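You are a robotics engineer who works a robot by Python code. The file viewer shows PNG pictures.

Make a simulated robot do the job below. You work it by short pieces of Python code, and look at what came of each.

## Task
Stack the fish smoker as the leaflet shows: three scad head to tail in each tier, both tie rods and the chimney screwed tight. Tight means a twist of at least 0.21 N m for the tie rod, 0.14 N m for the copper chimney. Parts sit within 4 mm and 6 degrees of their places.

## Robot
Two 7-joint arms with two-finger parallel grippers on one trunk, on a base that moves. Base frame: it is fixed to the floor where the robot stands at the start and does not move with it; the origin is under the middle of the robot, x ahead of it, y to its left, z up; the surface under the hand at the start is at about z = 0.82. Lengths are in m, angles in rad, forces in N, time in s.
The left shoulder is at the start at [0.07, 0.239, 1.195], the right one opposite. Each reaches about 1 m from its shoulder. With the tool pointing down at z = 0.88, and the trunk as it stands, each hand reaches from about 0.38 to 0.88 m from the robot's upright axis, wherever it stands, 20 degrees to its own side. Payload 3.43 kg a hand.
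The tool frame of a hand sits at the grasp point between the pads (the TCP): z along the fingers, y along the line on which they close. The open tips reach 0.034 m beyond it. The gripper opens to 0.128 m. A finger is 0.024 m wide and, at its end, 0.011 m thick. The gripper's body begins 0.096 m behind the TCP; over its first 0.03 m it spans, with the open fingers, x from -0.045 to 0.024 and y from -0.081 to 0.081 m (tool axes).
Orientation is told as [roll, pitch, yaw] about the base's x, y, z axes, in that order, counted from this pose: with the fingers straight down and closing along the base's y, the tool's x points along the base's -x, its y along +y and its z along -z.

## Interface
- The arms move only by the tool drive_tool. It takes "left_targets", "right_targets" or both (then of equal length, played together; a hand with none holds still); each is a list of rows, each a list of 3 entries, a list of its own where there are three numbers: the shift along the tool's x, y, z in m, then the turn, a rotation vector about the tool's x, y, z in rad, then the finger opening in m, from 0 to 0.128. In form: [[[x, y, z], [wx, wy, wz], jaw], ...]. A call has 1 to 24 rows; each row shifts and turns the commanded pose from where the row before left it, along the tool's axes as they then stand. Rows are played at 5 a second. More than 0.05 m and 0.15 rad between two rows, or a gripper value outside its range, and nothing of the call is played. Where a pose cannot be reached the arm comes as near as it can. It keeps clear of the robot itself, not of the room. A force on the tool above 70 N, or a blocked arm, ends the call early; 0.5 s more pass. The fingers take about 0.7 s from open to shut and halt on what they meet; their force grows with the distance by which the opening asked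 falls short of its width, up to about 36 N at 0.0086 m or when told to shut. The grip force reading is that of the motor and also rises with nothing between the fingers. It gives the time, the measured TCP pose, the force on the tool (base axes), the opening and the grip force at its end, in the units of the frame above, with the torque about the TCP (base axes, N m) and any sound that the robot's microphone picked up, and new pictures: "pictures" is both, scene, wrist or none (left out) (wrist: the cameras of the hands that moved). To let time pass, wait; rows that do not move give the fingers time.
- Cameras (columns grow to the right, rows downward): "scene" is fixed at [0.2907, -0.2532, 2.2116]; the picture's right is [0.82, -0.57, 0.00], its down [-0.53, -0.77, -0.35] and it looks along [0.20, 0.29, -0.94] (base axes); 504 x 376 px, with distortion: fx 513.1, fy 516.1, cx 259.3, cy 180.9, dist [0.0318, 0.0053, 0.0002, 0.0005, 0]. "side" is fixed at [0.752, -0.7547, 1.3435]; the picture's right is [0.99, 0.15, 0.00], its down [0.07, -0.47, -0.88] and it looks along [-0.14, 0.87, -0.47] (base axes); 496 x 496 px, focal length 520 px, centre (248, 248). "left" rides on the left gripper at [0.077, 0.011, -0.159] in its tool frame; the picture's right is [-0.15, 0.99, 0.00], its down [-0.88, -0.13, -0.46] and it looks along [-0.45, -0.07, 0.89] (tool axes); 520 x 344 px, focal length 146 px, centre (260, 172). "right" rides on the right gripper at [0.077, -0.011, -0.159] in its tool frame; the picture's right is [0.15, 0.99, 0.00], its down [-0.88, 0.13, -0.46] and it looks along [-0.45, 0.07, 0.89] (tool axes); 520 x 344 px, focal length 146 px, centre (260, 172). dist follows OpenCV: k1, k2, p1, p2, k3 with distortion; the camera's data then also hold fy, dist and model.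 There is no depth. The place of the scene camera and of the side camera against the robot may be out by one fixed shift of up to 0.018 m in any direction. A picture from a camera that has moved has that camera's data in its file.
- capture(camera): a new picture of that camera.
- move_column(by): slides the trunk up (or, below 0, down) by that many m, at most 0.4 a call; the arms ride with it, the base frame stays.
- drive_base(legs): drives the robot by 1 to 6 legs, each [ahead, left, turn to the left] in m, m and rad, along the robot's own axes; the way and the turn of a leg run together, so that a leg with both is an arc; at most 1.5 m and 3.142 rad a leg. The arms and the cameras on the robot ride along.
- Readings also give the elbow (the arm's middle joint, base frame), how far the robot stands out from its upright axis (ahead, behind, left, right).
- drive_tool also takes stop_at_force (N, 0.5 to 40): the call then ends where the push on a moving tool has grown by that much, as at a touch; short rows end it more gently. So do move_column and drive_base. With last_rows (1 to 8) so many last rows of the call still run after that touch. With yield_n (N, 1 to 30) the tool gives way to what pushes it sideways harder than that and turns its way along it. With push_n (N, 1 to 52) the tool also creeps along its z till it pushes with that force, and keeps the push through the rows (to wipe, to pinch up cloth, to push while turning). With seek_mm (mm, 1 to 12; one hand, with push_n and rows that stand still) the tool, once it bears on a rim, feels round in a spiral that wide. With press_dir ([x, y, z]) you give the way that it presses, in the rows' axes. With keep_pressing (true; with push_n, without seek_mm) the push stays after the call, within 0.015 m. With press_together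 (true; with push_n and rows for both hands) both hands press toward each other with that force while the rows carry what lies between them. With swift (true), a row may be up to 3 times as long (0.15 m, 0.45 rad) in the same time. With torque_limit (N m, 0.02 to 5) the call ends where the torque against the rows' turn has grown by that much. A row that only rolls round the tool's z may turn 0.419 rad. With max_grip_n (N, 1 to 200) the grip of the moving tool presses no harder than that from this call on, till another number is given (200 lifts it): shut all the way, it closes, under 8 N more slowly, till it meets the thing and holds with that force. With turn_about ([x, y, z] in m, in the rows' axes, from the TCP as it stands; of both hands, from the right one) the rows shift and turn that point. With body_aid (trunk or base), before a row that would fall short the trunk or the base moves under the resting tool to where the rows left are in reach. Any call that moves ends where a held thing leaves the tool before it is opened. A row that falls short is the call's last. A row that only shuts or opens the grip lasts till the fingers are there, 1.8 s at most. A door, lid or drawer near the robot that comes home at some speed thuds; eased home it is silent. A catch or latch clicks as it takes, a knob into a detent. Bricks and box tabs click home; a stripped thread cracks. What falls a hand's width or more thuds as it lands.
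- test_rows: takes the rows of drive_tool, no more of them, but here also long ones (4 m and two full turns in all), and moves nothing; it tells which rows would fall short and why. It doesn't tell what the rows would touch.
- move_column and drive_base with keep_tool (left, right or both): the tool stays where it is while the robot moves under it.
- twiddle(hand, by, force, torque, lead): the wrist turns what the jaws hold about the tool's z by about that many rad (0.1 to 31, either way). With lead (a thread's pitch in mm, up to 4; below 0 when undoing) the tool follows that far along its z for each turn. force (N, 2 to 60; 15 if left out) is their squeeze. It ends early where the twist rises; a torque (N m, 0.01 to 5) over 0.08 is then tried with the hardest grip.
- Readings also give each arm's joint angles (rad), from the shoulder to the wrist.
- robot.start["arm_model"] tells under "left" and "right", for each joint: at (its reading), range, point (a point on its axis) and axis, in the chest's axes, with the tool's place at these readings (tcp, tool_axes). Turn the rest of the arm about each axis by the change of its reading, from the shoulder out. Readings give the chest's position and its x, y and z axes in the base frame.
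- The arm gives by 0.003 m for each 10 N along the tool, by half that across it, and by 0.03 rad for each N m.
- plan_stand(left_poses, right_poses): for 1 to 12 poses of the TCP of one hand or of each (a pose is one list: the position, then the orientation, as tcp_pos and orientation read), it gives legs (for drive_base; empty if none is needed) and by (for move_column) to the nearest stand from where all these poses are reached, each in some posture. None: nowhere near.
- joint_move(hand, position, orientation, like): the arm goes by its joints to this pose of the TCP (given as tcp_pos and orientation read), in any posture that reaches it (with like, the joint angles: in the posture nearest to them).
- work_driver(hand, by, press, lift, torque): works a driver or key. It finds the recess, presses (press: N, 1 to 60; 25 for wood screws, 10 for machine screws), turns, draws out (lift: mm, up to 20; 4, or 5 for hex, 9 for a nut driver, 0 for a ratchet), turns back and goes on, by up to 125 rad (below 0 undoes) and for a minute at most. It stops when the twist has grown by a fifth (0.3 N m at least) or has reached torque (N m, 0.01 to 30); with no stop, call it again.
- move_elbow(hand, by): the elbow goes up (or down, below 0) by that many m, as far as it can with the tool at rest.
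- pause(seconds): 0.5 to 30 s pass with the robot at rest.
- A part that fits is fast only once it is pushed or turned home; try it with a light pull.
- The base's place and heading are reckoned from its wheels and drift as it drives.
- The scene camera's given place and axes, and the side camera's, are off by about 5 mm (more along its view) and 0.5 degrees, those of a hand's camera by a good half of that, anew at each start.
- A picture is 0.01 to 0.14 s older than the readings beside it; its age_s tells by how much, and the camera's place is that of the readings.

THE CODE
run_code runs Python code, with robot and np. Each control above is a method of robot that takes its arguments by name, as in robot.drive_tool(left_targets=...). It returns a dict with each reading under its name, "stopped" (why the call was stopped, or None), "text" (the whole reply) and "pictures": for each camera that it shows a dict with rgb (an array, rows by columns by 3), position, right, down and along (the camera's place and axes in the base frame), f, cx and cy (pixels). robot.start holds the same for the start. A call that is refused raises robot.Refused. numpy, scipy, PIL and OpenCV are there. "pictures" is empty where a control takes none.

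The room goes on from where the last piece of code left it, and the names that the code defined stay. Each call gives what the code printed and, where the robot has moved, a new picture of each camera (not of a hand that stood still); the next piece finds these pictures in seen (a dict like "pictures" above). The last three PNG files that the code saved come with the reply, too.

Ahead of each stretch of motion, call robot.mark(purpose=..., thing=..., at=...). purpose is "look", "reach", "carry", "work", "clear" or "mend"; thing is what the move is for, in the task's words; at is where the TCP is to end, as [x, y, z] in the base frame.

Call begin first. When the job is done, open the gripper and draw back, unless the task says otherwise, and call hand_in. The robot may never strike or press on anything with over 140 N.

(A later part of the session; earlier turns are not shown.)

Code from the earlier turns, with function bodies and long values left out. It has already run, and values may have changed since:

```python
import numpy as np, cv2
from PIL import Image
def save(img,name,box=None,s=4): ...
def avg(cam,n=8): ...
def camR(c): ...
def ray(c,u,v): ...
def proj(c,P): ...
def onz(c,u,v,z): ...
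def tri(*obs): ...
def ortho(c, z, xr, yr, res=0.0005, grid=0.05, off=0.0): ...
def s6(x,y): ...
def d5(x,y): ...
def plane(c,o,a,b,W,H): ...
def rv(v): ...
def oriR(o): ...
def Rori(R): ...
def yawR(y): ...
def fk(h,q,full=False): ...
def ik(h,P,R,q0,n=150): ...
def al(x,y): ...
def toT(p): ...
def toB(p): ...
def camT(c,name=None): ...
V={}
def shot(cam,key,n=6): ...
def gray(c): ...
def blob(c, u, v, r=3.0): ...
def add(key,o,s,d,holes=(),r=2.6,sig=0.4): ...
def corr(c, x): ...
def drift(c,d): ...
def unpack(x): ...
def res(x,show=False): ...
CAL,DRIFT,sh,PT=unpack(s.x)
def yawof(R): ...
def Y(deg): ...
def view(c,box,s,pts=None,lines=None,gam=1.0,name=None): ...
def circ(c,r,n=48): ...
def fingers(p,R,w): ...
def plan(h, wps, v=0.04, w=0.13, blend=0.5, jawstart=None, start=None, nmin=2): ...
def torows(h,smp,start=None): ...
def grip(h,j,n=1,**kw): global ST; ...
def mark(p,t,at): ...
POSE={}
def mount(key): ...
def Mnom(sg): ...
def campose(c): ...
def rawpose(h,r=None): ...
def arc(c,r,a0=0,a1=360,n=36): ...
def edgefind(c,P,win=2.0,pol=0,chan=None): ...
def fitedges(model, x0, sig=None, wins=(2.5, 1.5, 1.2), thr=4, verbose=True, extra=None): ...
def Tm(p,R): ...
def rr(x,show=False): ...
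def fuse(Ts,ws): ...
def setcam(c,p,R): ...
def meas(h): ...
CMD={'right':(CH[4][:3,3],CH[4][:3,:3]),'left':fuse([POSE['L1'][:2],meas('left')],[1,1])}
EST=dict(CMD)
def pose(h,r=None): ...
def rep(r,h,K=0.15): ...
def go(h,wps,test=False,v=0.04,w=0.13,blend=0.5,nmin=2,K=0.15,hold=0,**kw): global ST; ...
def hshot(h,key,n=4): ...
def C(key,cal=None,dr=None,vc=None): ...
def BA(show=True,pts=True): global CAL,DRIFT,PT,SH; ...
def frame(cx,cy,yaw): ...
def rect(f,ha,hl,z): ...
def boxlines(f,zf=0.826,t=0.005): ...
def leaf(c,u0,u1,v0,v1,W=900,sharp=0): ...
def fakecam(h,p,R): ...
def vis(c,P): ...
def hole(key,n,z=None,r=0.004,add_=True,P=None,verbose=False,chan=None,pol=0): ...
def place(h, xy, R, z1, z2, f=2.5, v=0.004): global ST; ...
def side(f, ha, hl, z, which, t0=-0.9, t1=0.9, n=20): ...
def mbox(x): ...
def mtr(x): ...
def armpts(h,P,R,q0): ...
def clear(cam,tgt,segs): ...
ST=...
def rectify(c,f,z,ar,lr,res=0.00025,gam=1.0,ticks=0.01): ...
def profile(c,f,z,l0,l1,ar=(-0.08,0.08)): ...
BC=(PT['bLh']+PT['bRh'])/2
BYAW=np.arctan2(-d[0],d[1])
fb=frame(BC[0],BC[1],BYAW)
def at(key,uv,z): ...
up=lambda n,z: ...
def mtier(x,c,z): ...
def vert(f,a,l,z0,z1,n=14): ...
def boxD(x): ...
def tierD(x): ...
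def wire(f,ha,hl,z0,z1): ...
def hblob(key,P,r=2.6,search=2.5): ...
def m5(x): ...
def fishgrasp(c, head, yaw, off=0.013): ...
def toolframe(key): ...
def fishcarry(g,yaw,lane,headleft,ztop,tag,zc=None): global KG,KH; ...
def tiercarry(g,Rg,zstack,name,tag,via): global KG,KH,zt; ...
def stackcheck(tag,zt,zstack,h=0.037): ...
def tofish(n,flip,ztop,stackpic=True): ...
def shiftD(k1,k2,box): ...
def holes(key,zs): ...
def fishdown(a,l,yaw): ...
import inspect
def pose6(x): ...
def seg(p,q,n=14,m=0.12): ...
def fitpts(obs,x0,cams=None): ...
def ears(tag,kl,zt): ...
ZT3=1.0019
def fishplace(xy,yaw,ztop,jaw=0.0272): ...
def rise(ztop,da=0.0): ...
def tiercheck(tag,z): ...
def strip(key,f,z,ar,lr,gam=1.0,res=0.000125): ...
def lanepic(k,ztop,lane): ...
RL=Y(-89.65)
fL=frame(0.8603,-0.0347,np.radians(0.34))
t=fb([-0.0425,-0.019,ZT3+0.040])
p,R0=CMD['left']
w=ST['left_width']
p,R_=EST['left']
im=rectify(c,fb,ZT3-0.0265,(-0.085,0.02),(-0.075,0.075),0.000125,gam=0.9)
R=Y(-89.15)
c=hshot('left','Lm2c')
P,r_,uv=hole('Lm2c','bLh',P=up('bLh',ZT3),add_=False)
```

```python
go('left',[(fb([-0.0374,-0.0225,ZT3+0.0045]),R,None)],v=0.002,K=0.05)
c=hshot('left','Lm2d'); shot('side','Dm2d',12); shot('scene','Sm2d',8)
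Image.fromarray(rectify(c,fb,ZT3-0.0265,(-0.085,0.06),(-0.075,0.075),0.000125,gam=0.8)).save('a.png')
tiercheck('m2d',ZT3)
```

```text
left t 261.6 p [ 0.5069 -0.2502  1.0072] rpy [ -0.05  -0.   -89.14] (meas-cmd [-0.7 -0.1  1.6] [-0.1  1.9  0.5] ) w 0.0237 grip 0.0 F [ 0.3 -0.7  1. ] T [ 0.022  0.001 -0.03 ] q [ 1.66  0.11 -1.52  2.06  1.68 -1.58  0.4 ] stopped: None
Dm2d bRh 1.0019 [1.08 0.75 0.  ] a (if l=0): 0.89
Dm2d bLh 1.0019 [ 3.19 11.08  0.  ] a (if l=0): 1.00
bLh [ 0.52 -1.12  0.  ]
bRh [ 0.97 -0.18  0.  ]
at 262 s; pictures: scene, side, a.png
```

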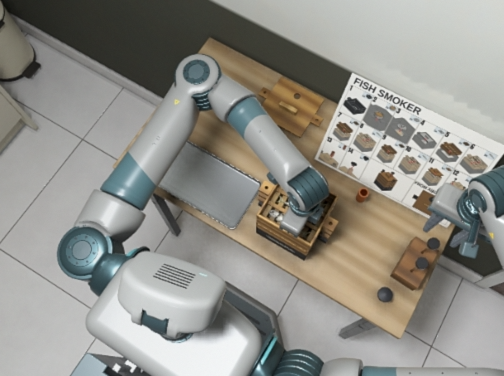

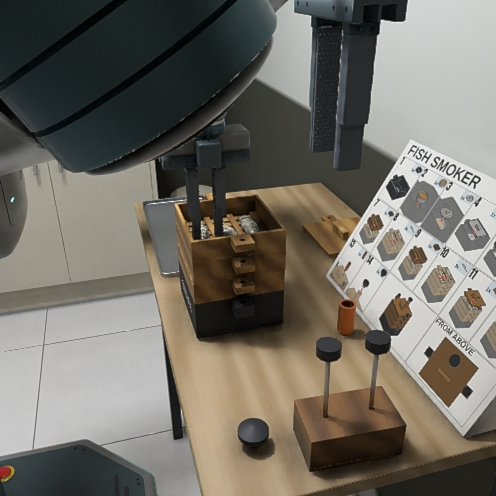

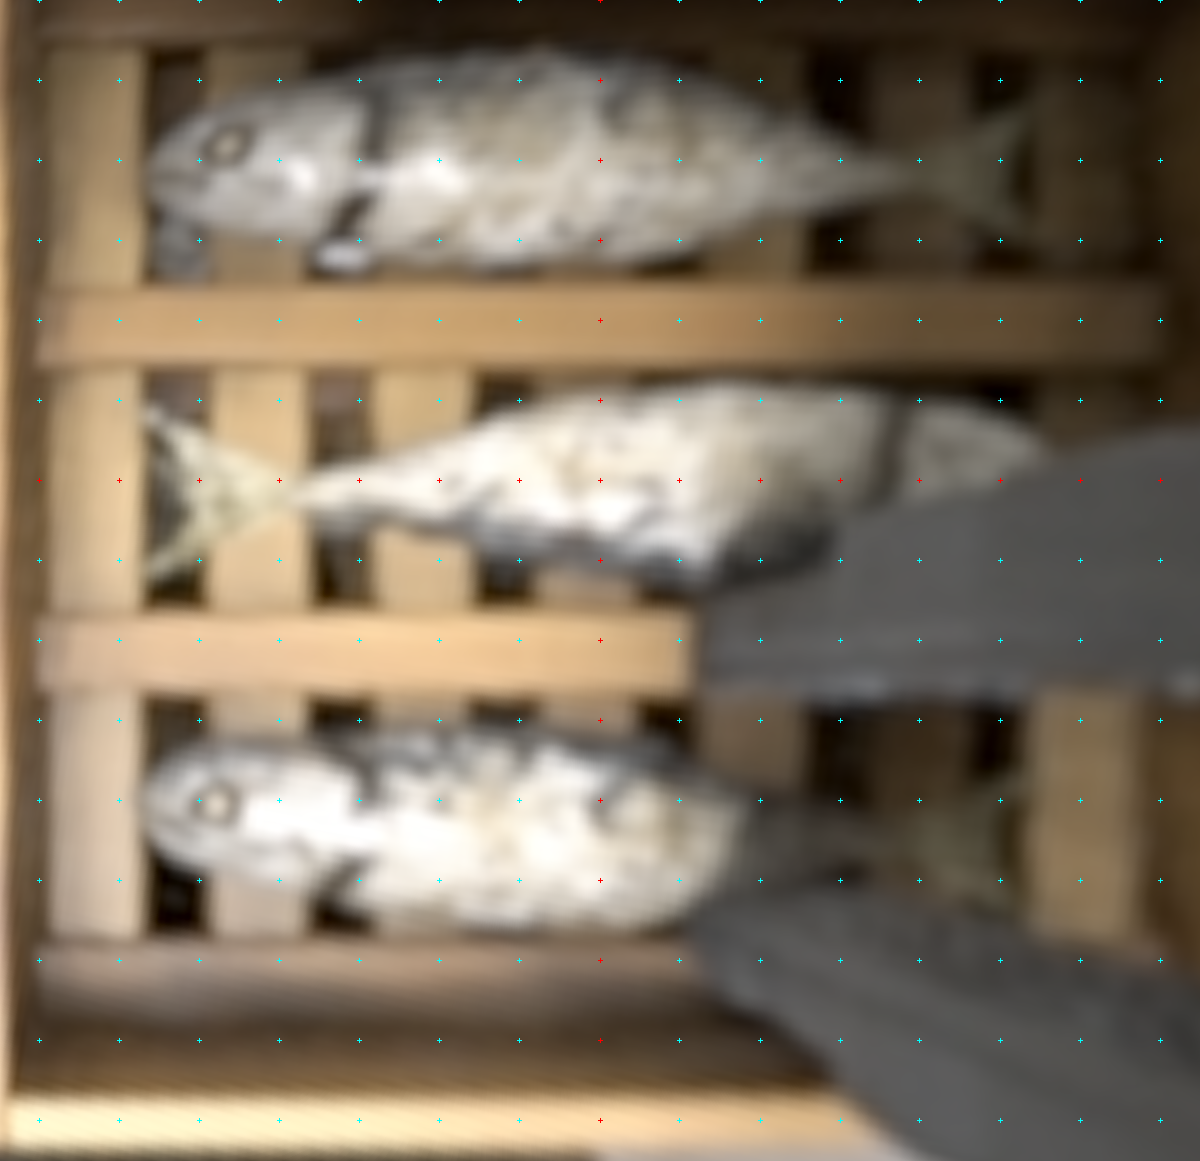

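```python
R=Y(-89.15)
mark('clear','scad',fb([-0.040,-0.023,ZT3+0.06]))
go('left',[(fb([-0.0400,-0.023,ZT3+0.010]),R,None),(fb([-0.0400,-0.023,ZT3+0.032]),R,None)],v=0.012)
gL=np.array([0.8447,-0.0352,0.8685])
mark('reach','lid',gL)
p,R=CMD['left']
go('left',[((p[0],p[1],ZT3+0.066),R,None),((0.74,-0.06,1.04),RL,0.034),((gL[0]-0.004,gL[1],0.95),RL,0.034),((gL[0],gL[1],0.90),RL,0.034)])
go('left',[(gL,RL,None)],v=0.012,stop_at_force=4)
c=hshot('left','L20'); shot('scene','S20',8); shot('side','D20',8)
tiercheck('20',ZT3)
Image.fromarray(np.hstack([rectify(c,fL,0.853,(-0.08,0.08),(-0.115,0.08),0.0002,gam=0.8),rectify(C('S20'),fb,ZT3-0.0265,(-0.08,0.08),(-0.08,0.08),0.0002,gam=0.9)])).save('a.png')
```

```text
left t 262.9 p [ 0.5047 -0.2512  1.034 ] rpy [ -0.01   0.02 -89.14] (meas-cmd [ 0.1 -1.   0.1] [0.6 0.4 0.3] ) w 0.0237 grip 0.1 F [ 0.6  0.4 -0.5] T [ 0.01  -0.026  0.   ] q [ 1.7   0.11 -1.48  2.05  1.73 -1.6   0.4 ] stopped: None
left t 266.3 p [ 0.8449 -0.0349  0.9013] rpy [ -0.01   0.02 -89.72] (meas-cmd [0.4 0.6 2.7] [ 0.7  0.3 -2.5] ) w 0.0327 grip 0.1 F [ 0.   0.3 -0.1] T [ 0.046 -0.02  -0.02 ] q [ 1.5   0.36 -1.58  1.15  1.52 -1.5  -0.78] stopped: None
left t 268.1 p [ 0.8451 -0.0352  0.8687] rpy [  0.05  -0.02 -89.73] (meas-cmd [ 0.8 -0.   0.4] [-0.6 -1.6 -2.7] ) w 0.0327 grip 0.1 F [ 0.5 -0.4  0.7] T [ 0.016  0.037 -0.01 ] q [ 1.45  0.36 -1.59  1.13  1.49 -1.46 -0.78] stopped: None
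D20 bRh 1.0019 [0.95 0.07 0.  ] a (if l=0): 0.93
D20 bLh 1.0019 [ 0.61 -0.54  0.  ] a (if l=0): 0.71
bLh [ 0.51 -1.13  0.  ]
bRh [ 0.49 -1.04  0.  ]
at 268 s; pictures: scene, left, side, a.png
```

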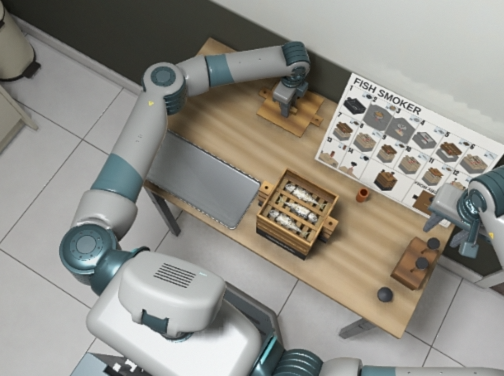

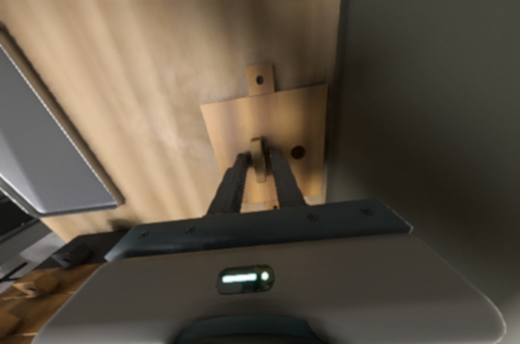

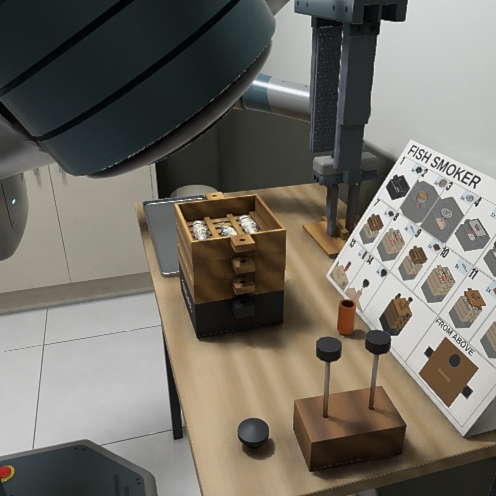

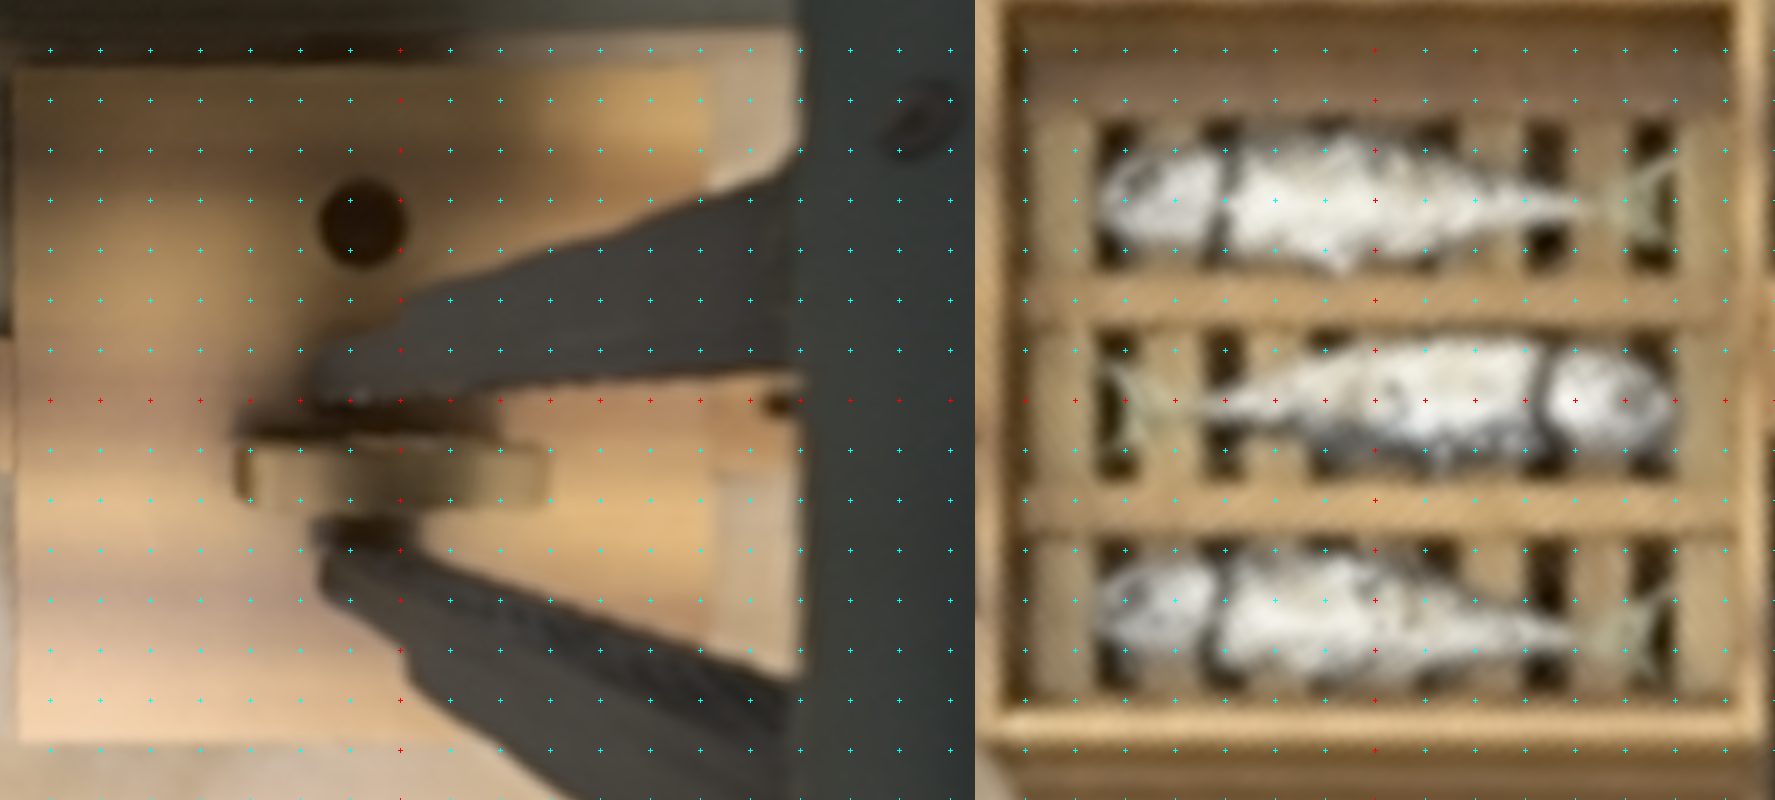

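```python
grip('left',0.0,n=2,max_grip_n=200)
KG='LgL'; KH='LhL'
hshot('left',KG)
if 0.008<ST['left_width']<0.016:
    t=np.array([0.5286,-0.2279,1.059]); p=CMD['left'][0]
    mark('carry','lid',(t[0],t[1],1.044))
    go('left',[((p[0]-0.002,p[1],0.888),RL,None)],v=0.007)
    if not ST['stopped'] and ST['left_width']>0.008:
        go('left',[((0.815,-0.03,0.96),RL,None),((0.70,-0.05,1.075),Y(-89.4),None),((t[0]+0.006,t[1]+0.010,1.082),Y(-89.15),None),(t,Y(-89.15),None)],v=0.03,hold=3)
        c=hshot('left',KH); zt=0.8341+POSE[KH][0][2]-POSE[KG][0][2]
        shot('side','DL',12); shot('scene','SL',8); print(zt)
        try: ears('L',KH,zt)
        except Exception as e: print(e)
        view(C('DL'),(172,150,298,300),8,gam=0.65,name='a.png',lines=wire(fb,0.0737,0.077,zt-0.007,zt))
        Image.fromarray(np.hstack([view(V[k],(180,50,350,220),4,gam=0.8) for k in (KG,KH)])).save('b.png')
```

```text
left t 268.8 p [ 0.8457 -0.0351  0.8687] rpy [  0.03   0.01 -89.74] (meas-cmd [1.8 0.2 0.3] [ 0.4 -0.6 -2.3] ) w 0.0131 grip 36.3 F [-0.4 -0.1 -0.1] T [0.006 0.063 0.   ] q [ 1.45  0.35 -1.59  1.13  1.49 -1.46 -0.79] stopped: None
left t 270.0 p [ 0.8427 -0.035   0.8883] rpy [ -0.03   0.01 -89.72] (meas-cmd [-0.8  0.3  0.6] [ 0.2  0.9 -2.6] ) w 0.0131 grip 35.7 F [-0.5  0.3 -1.7] T [ 0.021  0.024 -0.02 ] q [ 1.47  0.37 -1.58  1.16  1.5  -1.49 -0.77] stopped: None
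left t 274.4 p [ 0.5286 -0.2287  1.059 ] rpy [  0.    -0.05 -89.21] (meas-cmd [ 0.  -1.6 -0.1] [-1.9 -0.1 -2. ] ) w 0.0131 grip 35.8 F [-0.3 -0.4 -1.3] T [ 0.003  0.031 -0.05 ] q [ 1.74  0.18 -1.47  2.03  1.78 -1.61  0.3 ] stopped: None
1.0243445790248953
right [ 0.13 -1.54  0.71] [array([-0.2,  0.1]), array([ 0.1, -0.1])] left [-2.73 -0.92 -2.05] [array([ 0.6, -0. ]), array([-1.1, -0.1])]
at 274 s; pictures: scene, left, side, a.png, b.png
```

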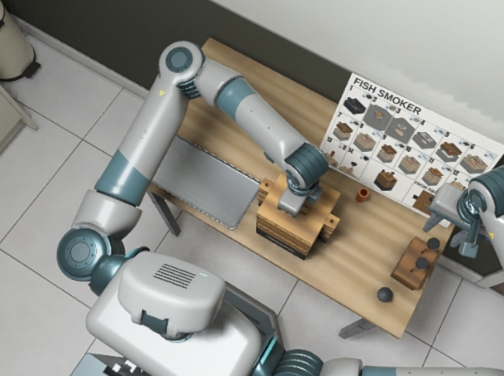

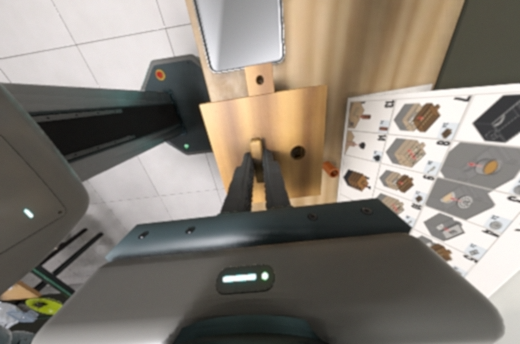

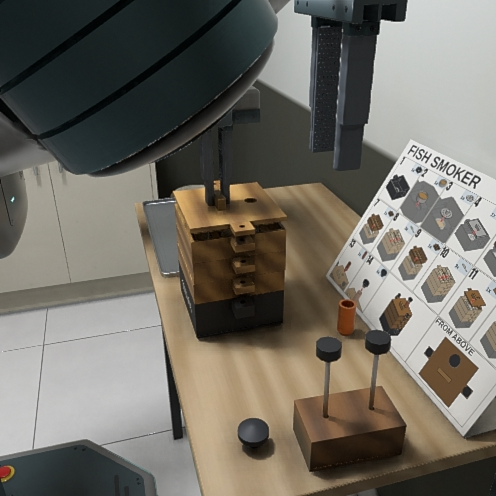

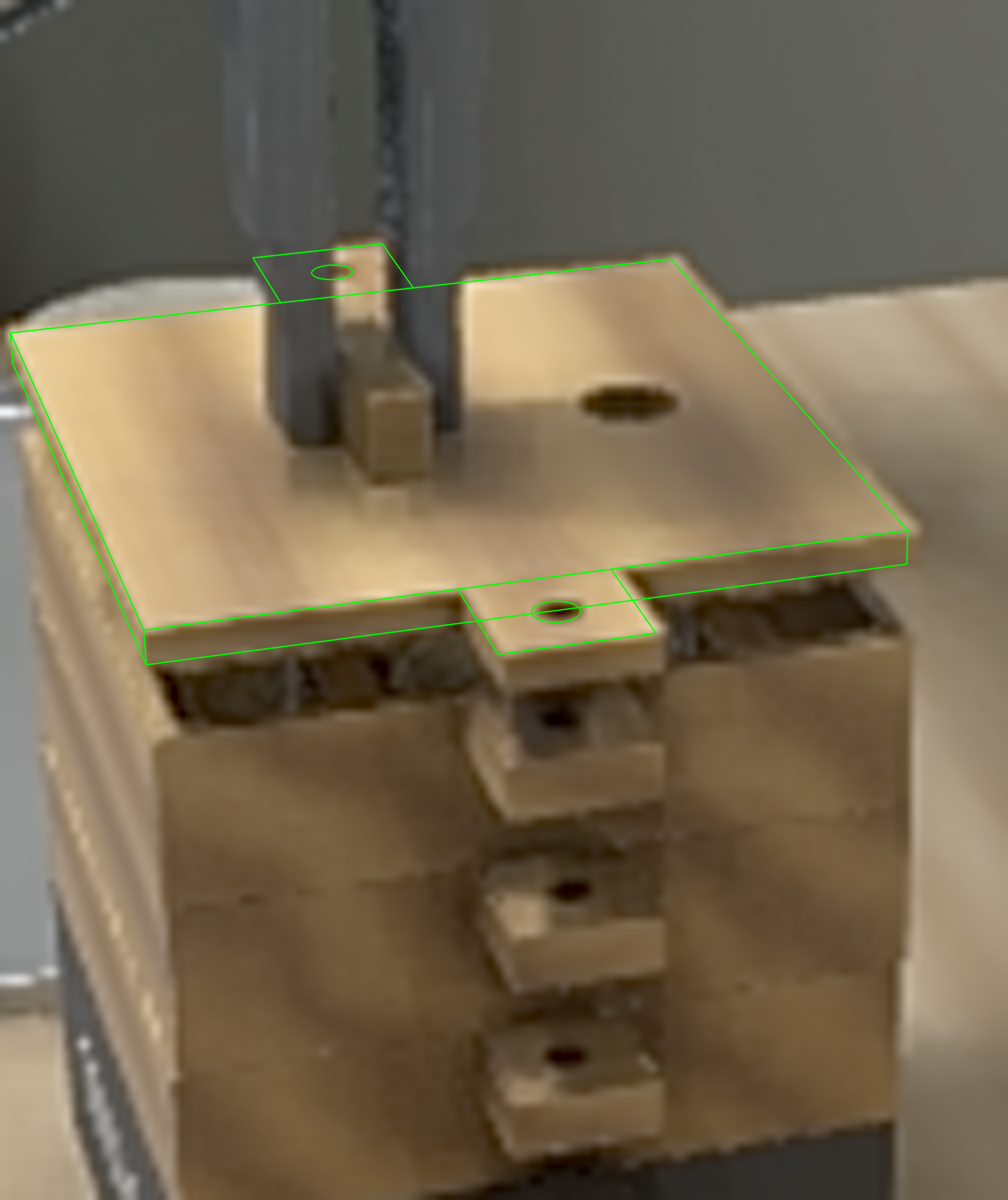

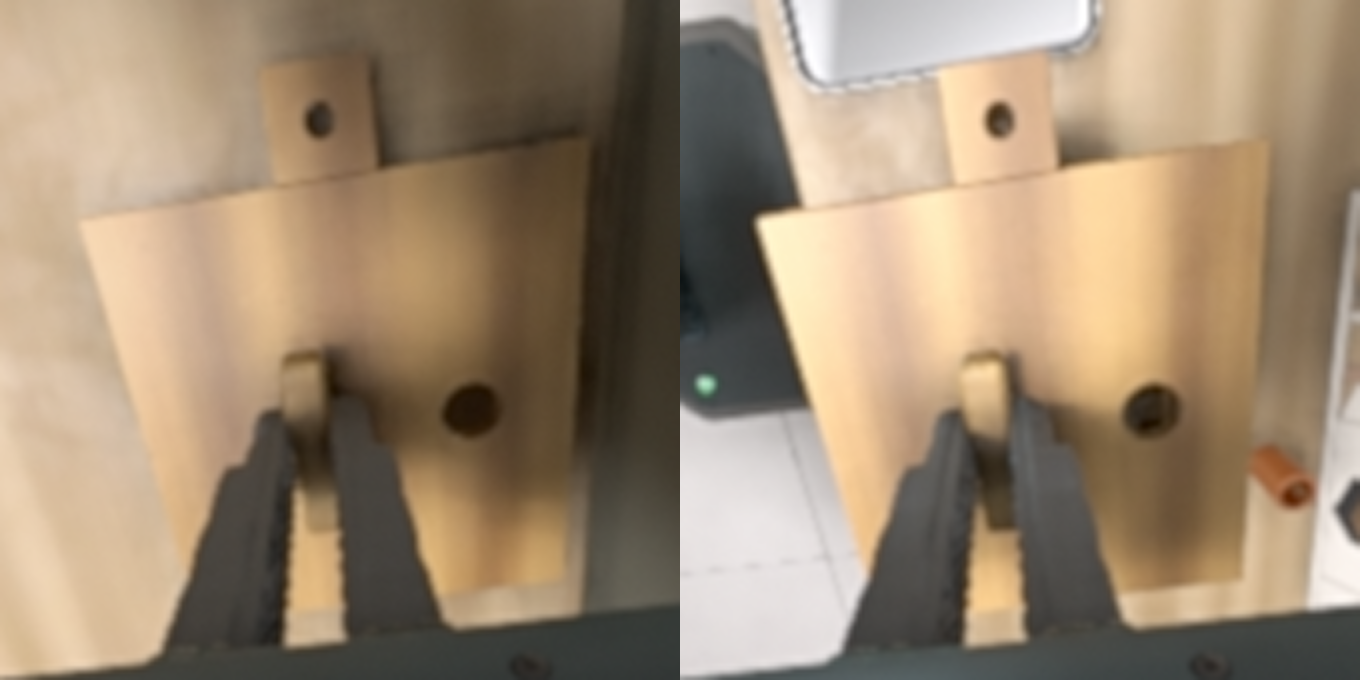

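```python
zt=1.0248
def lidears(tag,zt,kl=None):
    for k,n,r in (('S'+tag,'bLh',2.4),('S'+tag,'bRh',2.4),('D'+tag,'bRh',3.2)):
        e=(at(k,hblob(k,up(n,zt),r=r),zt)-up(n,zt))*1000; dd=up(n,zt)-C(k)['position']
        print(k,n,e.round(2),'a (if l=-1): %.2f'%(e[0]-(e[1]+1)*dd[0]/dd[1]) if k[0]=='D' else '')
    if kl:
        P,r_,uv=hole(kl,'bLh',P=up('bLh',zt),add_=False); print(kl,((P-up('bLh',zt))*1000).round(2),r_)
lidears('L',zt,KH)
Image.fromarray(np.hstack([rectify(C(KH),fb,zt,(-0.085,0.085),(-0.115,0.115),0.0003,gam=1.0),rectify(C('SL'),fb,zt,(-0.085,0.085),(-0.115,0.115),0.0003,gam=0.9)])).save('a.png')
def lidmodel(x,k):
    f=frame(x[0],x[1],x[2]); c=C(k)
    return [(c,f(seg([-x[3],0.077,zt],[-x[3],-0.02,zt]))),(c,f(seg([x[3],0.077,zt],[x[3],-0.07,zt]))),(c,f(seg([-0.07,x[4],zt],[-0.02,x[4],zt]))),(c,f(seg([0.07,x[4],zt],[0.02,x[4],zt])))]
x=fitedges(lambda x:lidmodel(x,KH),[BC[0],BC[1]-0.001,BYAW,0.075,0.077],sig=[.003,.003,.02,.002,.0003]); print((x[:2]-BC[:2])*1000,np.degrees(x[2]),x[3:])
```

```text
SL bLh [ 0.33 -1.76  0.  ] 
SL bRh [-0.09 -1.51  0.  ] 
DL bRh [ 0.59 -0.85  0.  ] a (if l=-1): 0.55
LhL [-1.56 -1.39  0.  ] 0.00411749639813523
fit [ 0.5427 -0.2284  0.0244  0.0748  0.077 ] sd [0.0001 0.0003 0.0021 0.0001 0.0003]
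[-1.5788 -1.3202] 1.3979734643436623 [0.0748 0.077 ]
at 274 s; pictures: a.png
```

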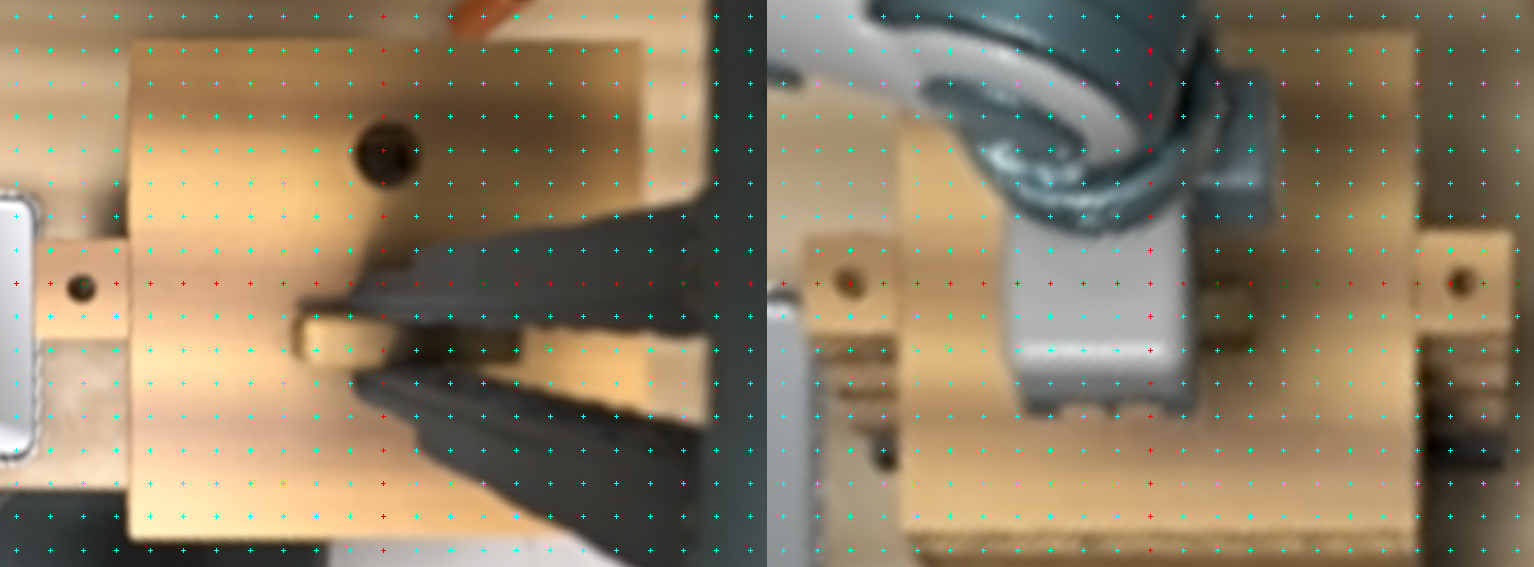

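```python
p=CMD['left'][0]; R=Y(-89.15)
place('left',(p[0]+0.0002,p[1]+0.0006),R,1.052,1.0395,f=3,v=0.0035)
hshot('left','LsL'); shot('side','DL2',12); shot('scene','SL2',8)
ZL=1.009
lidears('L2',ZL,'LsL')
view(C('DL2'),(172,150,298,300),8,gam=0.65,name='a.png',lines=wire(fb,0.0737,0.077,ZL-0.007,ZL));
```

```text
left t 276.3 p [ 0.5287 -0.2271  1.0453] rpy [  0.    -0.02 -89.24] (meas-cmd [-0.1  0.4  5.8] [-0.3 -0.1 -1.5] ) w 0.0131 grip 35.5 F [ 0.6 -0.6 -1. ] T [-0.028  0.012 -0.02 ] q [ 1.72  0.18 -1.48  2.04  1.75 -1.6   0.31] stopped: stopped in row 7 (left hand): the force on the tool changed by as much as was asked; the commanded pose now lies on the row's line, as far along as the tool got
   ["stopped in row 7 (left hand): the force on the tool changed by as much as was asked; the commanded pose now lies on the row's line, as far along as the tool got"]
SL2 bLh [0.18 0.33 0.  ] 
SL2 bRh [-0.02  0.16  0.  ] 
DL2 bRh [0.69 3.06 0.  ] a (if l=-1): -0.35
LsL [-1.39  0.33  0.  ] 0.004043836040017152
at 276 s; pictures: scene, left, side, a.png
```

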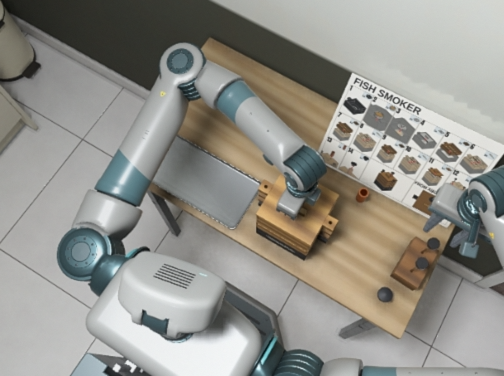

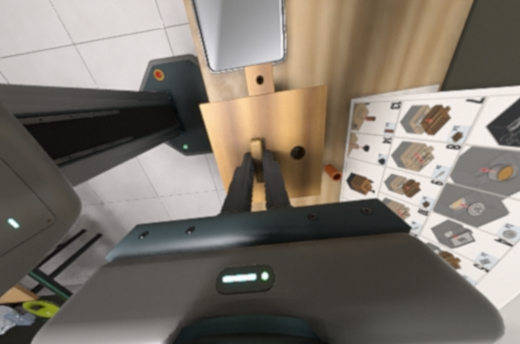

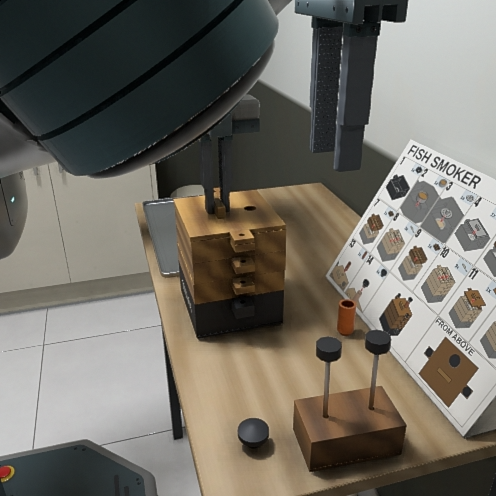

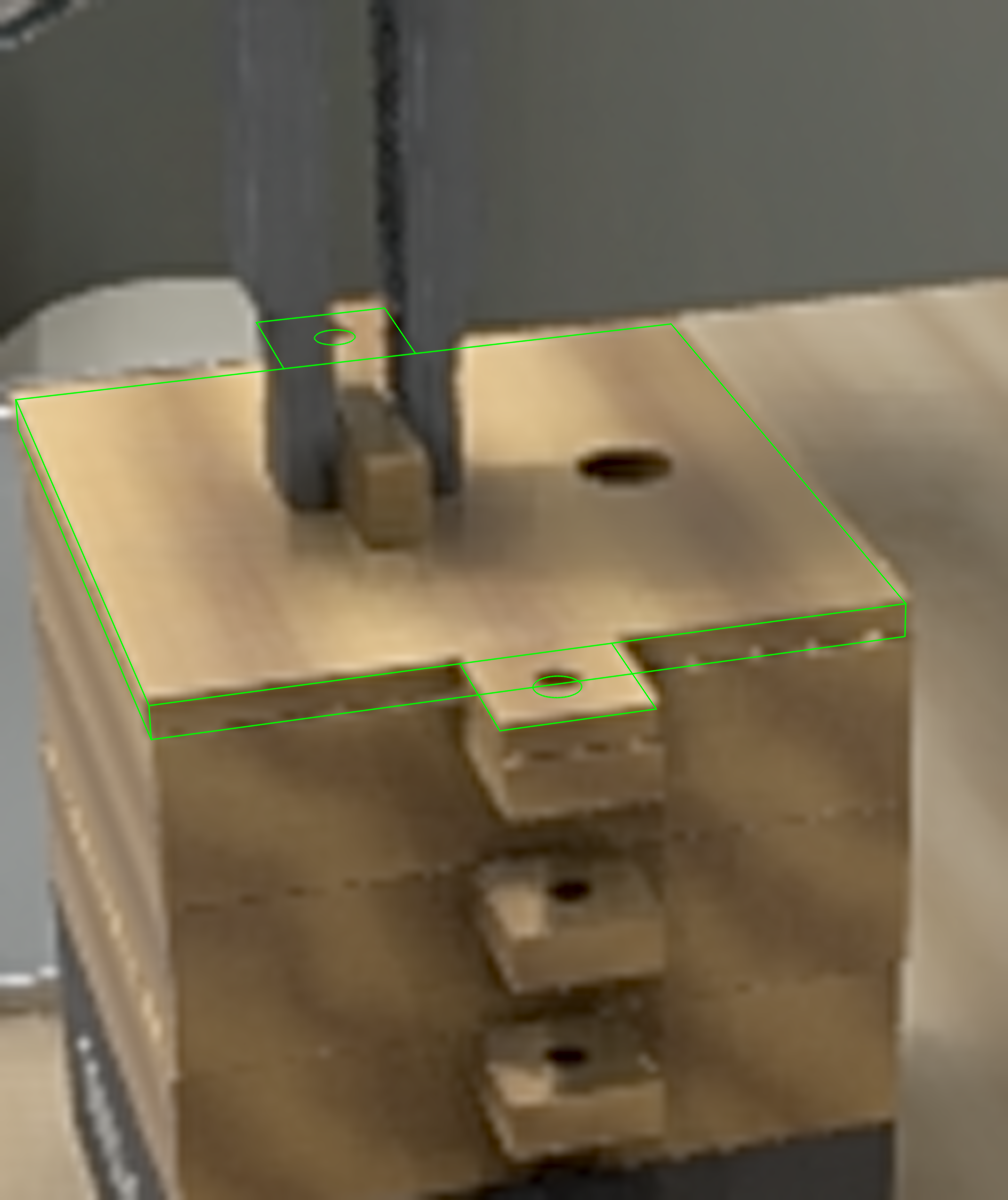

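```python
ms=[meas('right') for _ in range(3)]
m=fuse(ms,[1,1,1]); print('meas',m[0],yawof(m[1]),'CMD',CMD['right'][0],yawof(CMD['right'][1]),'EST',EST['right'][0], ST['right_joint angles'],ST['right_width'])
CMD['right']=fuse([CMD['right'],m],[1,1]); EST['right']=fuse([CMD['right'],m],[1,1])
c=hshot('right','R20',6)
print(PT['rodN'],PT['rodF'])
Image.fromarray(V['R20']['rgb']).resize((1040,688),Image.BICUBIC).save('a.png')
view(C('DL2'),(285,320,415,480),8,gam=0.65,name='b.png',pts=[PT['rodN'],PT['rodF']])
view(C('SL2'),(365,225,455,315),10,gam=0.65,name='c.png',pts=[PT['rodN'],PT['rodF']])
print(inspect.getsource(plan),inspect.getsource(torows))
```

```text
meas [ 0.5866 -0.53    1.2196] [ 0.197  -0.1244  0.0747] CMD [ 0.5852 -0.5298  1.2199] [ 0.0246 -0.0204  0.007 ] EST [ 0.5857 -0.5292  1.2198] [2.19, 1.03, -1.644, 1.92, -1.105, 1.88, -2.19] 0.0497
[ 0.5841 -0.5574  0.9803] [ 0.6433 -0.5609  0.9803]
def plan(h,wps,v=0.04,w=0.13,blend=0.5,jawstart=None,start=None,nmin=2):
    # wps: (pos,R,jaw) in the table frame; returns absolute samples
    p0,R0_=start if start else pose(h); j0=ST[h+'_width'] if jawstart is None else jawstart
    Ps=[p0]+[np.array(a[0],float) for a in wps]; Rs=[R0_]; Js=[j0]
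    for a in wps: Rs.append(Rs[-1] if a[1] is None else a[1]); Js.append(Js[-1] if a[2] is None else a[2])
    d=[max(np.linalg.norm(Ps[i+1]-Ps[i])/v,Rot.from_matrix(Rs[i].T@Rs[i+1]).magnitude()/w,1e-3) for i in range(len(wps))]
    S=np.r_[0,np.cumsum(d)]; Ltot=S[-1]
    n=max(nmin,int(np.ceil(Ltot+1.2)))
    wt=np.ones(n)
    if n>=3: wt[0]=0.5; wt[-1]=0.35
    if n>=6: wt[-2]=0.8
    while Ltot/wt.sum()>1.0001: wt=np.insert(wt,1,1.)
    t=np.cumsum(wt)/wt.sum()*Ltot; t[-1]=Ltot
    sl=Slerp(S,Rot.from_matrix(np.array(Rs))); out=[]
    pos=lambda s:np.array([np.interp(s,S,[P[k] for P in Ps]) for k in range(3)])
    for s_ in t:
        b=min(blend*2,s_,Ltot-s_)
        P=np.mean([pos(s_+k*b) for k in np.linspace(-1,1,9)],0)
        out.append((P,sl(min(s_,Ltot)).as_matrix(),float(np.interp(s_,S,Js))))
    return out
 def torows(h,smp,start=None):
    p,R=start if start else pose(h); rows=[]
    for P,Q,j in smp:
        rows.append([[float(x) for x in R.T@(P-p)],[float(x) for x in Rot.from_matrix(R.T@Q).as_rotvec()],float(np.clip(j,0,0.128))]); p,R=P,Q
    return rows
at 276 s; pictures: a.png, b.png, c.png
```

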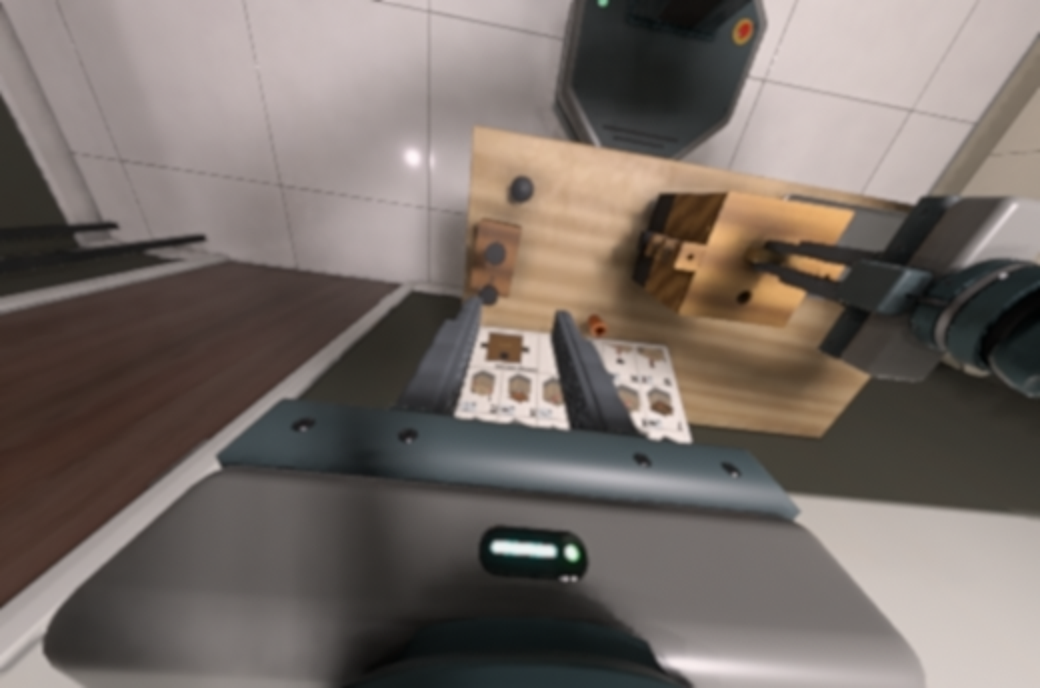

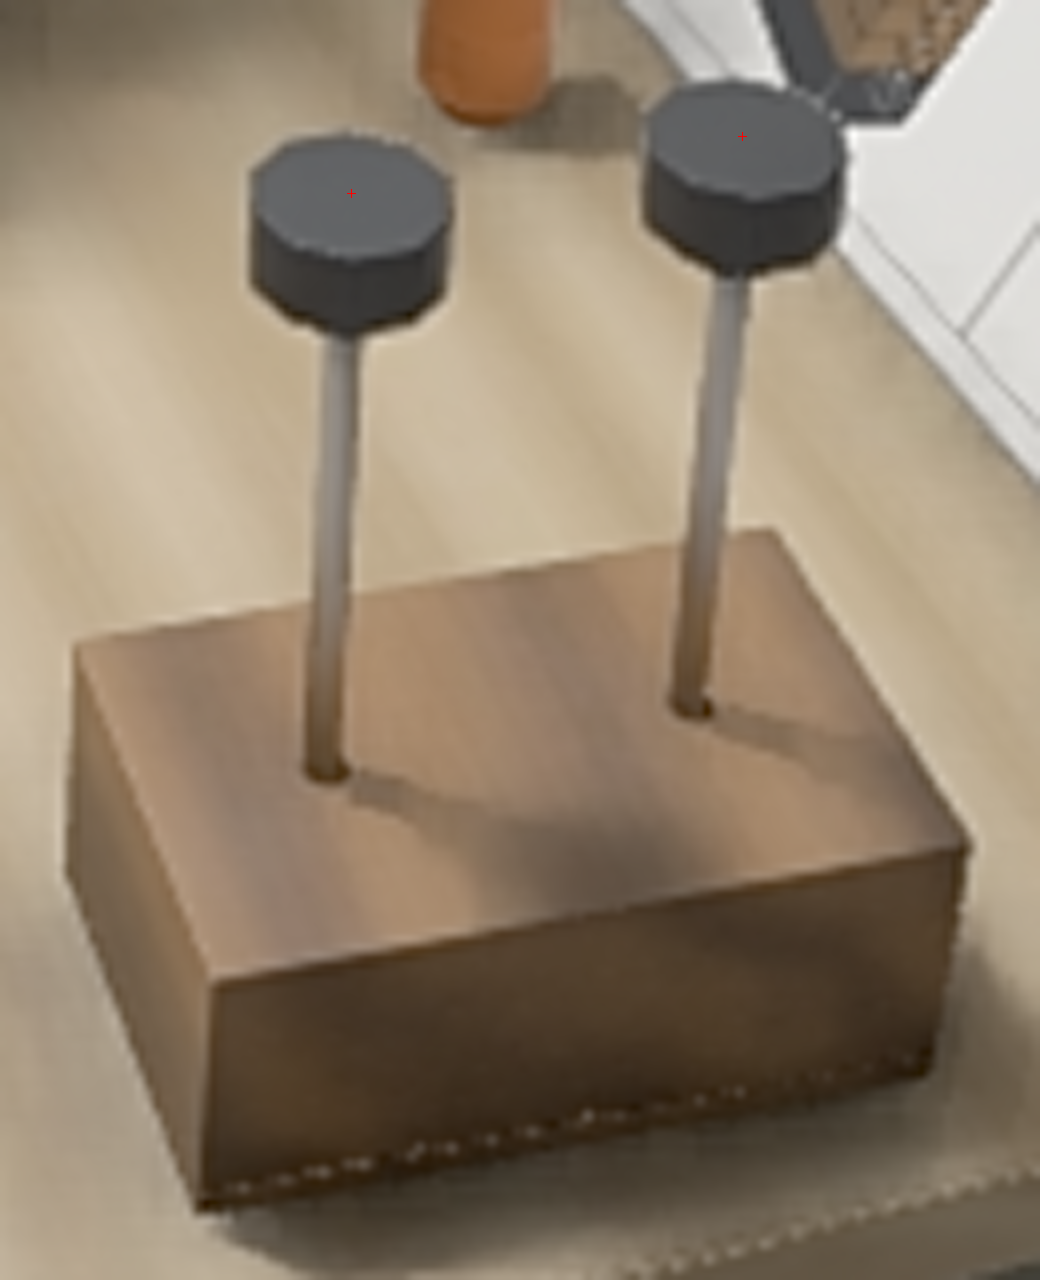

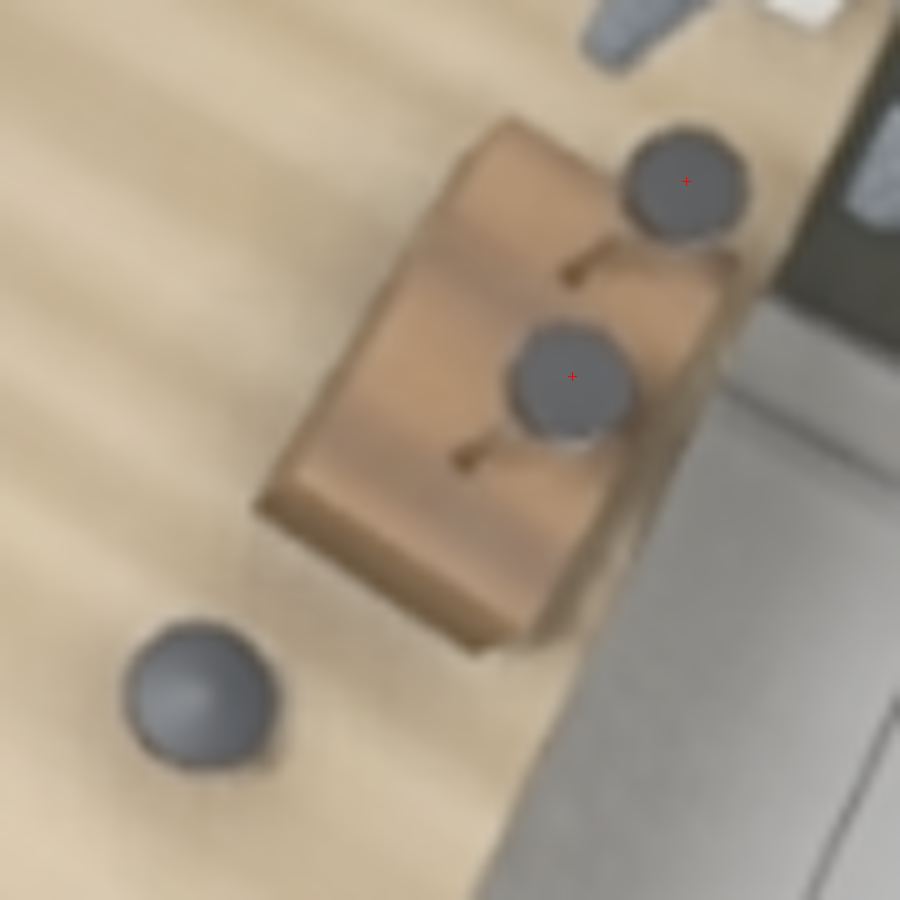

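```python
D=C('DL2'); S=C('SL2'); Rr=C('R20')
for n,d,s in (('N',(325.9,416.5),(411.5,271.2)),('F',(371.4,408.5),(422.2,252.7))):
    P,r=tri((D,*d),(S,*s)); print(n,'base',P,r,'lean',np.degrees((PT['rod'+n][:2]-P[:2])/(PT['rod'+n][2]-P[2])))
# knob outlines
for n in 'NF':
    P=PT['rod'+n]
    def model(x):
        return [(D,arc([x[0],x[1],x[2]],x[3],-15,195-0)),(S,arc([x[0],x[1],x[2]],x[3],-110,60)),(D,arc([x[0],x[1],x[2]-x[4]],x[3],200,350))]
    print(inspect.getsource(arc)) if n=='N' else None
view(Rr,(225,105,285,165),14,gam=0.8,name='a.png',pts=[PT['rodN'],PT['rodF']])
def rowsD(c,v0,v1,u0,u1,thr=None):
    g=gray(c); out=[]
    for v in range(v0,v1):
        out.append(g[v,u0:u1].round())
    return np.array(out)
print(rowsD(D,372,378,320,336))
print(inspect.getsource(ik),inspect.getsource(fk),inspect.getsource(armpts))
```

```text
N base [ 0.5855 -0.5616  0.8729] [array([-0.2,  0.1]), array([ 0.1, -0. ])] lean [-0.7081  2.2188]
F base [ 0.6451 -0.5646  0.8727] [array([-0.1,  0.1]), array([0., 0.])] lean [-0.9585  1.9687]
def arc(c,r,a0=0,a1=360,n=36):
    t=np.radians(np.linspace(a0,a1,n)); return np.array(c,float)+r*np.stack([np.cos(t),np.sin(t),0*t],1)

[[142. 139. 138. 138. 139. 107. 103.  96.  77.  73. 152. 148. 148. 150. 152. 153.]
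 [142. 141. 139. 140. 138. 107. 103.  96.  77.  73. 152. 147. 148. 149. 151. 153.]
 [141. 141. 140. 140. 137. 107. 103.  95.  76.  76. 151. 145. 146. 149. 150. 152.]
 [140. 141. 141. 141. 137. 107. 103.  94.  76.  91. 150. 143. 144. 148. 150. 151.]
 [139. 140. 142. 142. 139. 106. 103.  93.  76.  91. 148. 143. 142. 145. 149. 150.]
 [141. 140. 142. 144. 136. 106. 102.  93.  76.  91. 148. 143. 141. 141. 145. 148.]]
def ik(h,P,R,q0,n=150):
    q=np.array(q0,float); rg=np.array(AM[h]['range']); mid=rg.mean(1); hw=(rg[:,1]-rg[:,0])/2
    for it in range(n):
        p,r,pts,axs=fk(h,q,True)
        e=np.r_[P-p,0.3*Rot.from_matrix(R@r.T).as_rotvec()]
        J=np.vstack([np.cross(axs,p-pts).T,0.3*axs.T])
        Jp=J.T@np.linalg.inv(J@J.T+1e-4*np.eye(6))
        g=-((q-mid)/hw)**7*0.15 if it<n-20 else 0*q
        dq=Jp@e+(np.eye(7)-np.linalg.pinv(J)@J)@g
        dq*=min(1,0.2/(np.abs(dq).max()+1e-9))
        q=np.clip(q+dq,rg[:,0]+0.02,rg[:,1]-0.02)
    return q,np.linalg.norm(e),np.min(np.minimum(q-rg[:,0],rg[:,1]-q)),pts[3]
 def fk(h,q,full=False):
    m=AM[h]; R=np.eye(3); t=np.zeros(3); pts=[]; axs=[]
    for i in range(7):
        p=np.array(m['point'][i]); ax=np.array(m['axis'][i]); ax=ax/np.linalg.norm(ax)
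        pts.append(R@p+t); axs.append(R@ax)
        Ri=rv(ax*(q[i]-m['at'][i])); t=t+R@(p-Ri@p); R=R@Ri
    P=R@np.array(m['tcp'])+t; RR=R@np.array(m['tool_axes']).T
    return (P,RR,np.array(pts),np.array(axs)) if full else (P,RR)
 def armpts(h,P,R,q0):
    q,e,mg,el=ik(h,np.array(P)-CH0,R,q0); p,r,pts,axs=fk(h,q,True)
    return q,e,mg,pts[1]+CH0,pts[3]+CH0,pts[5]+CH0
at 276 s; pictures: a.png
```

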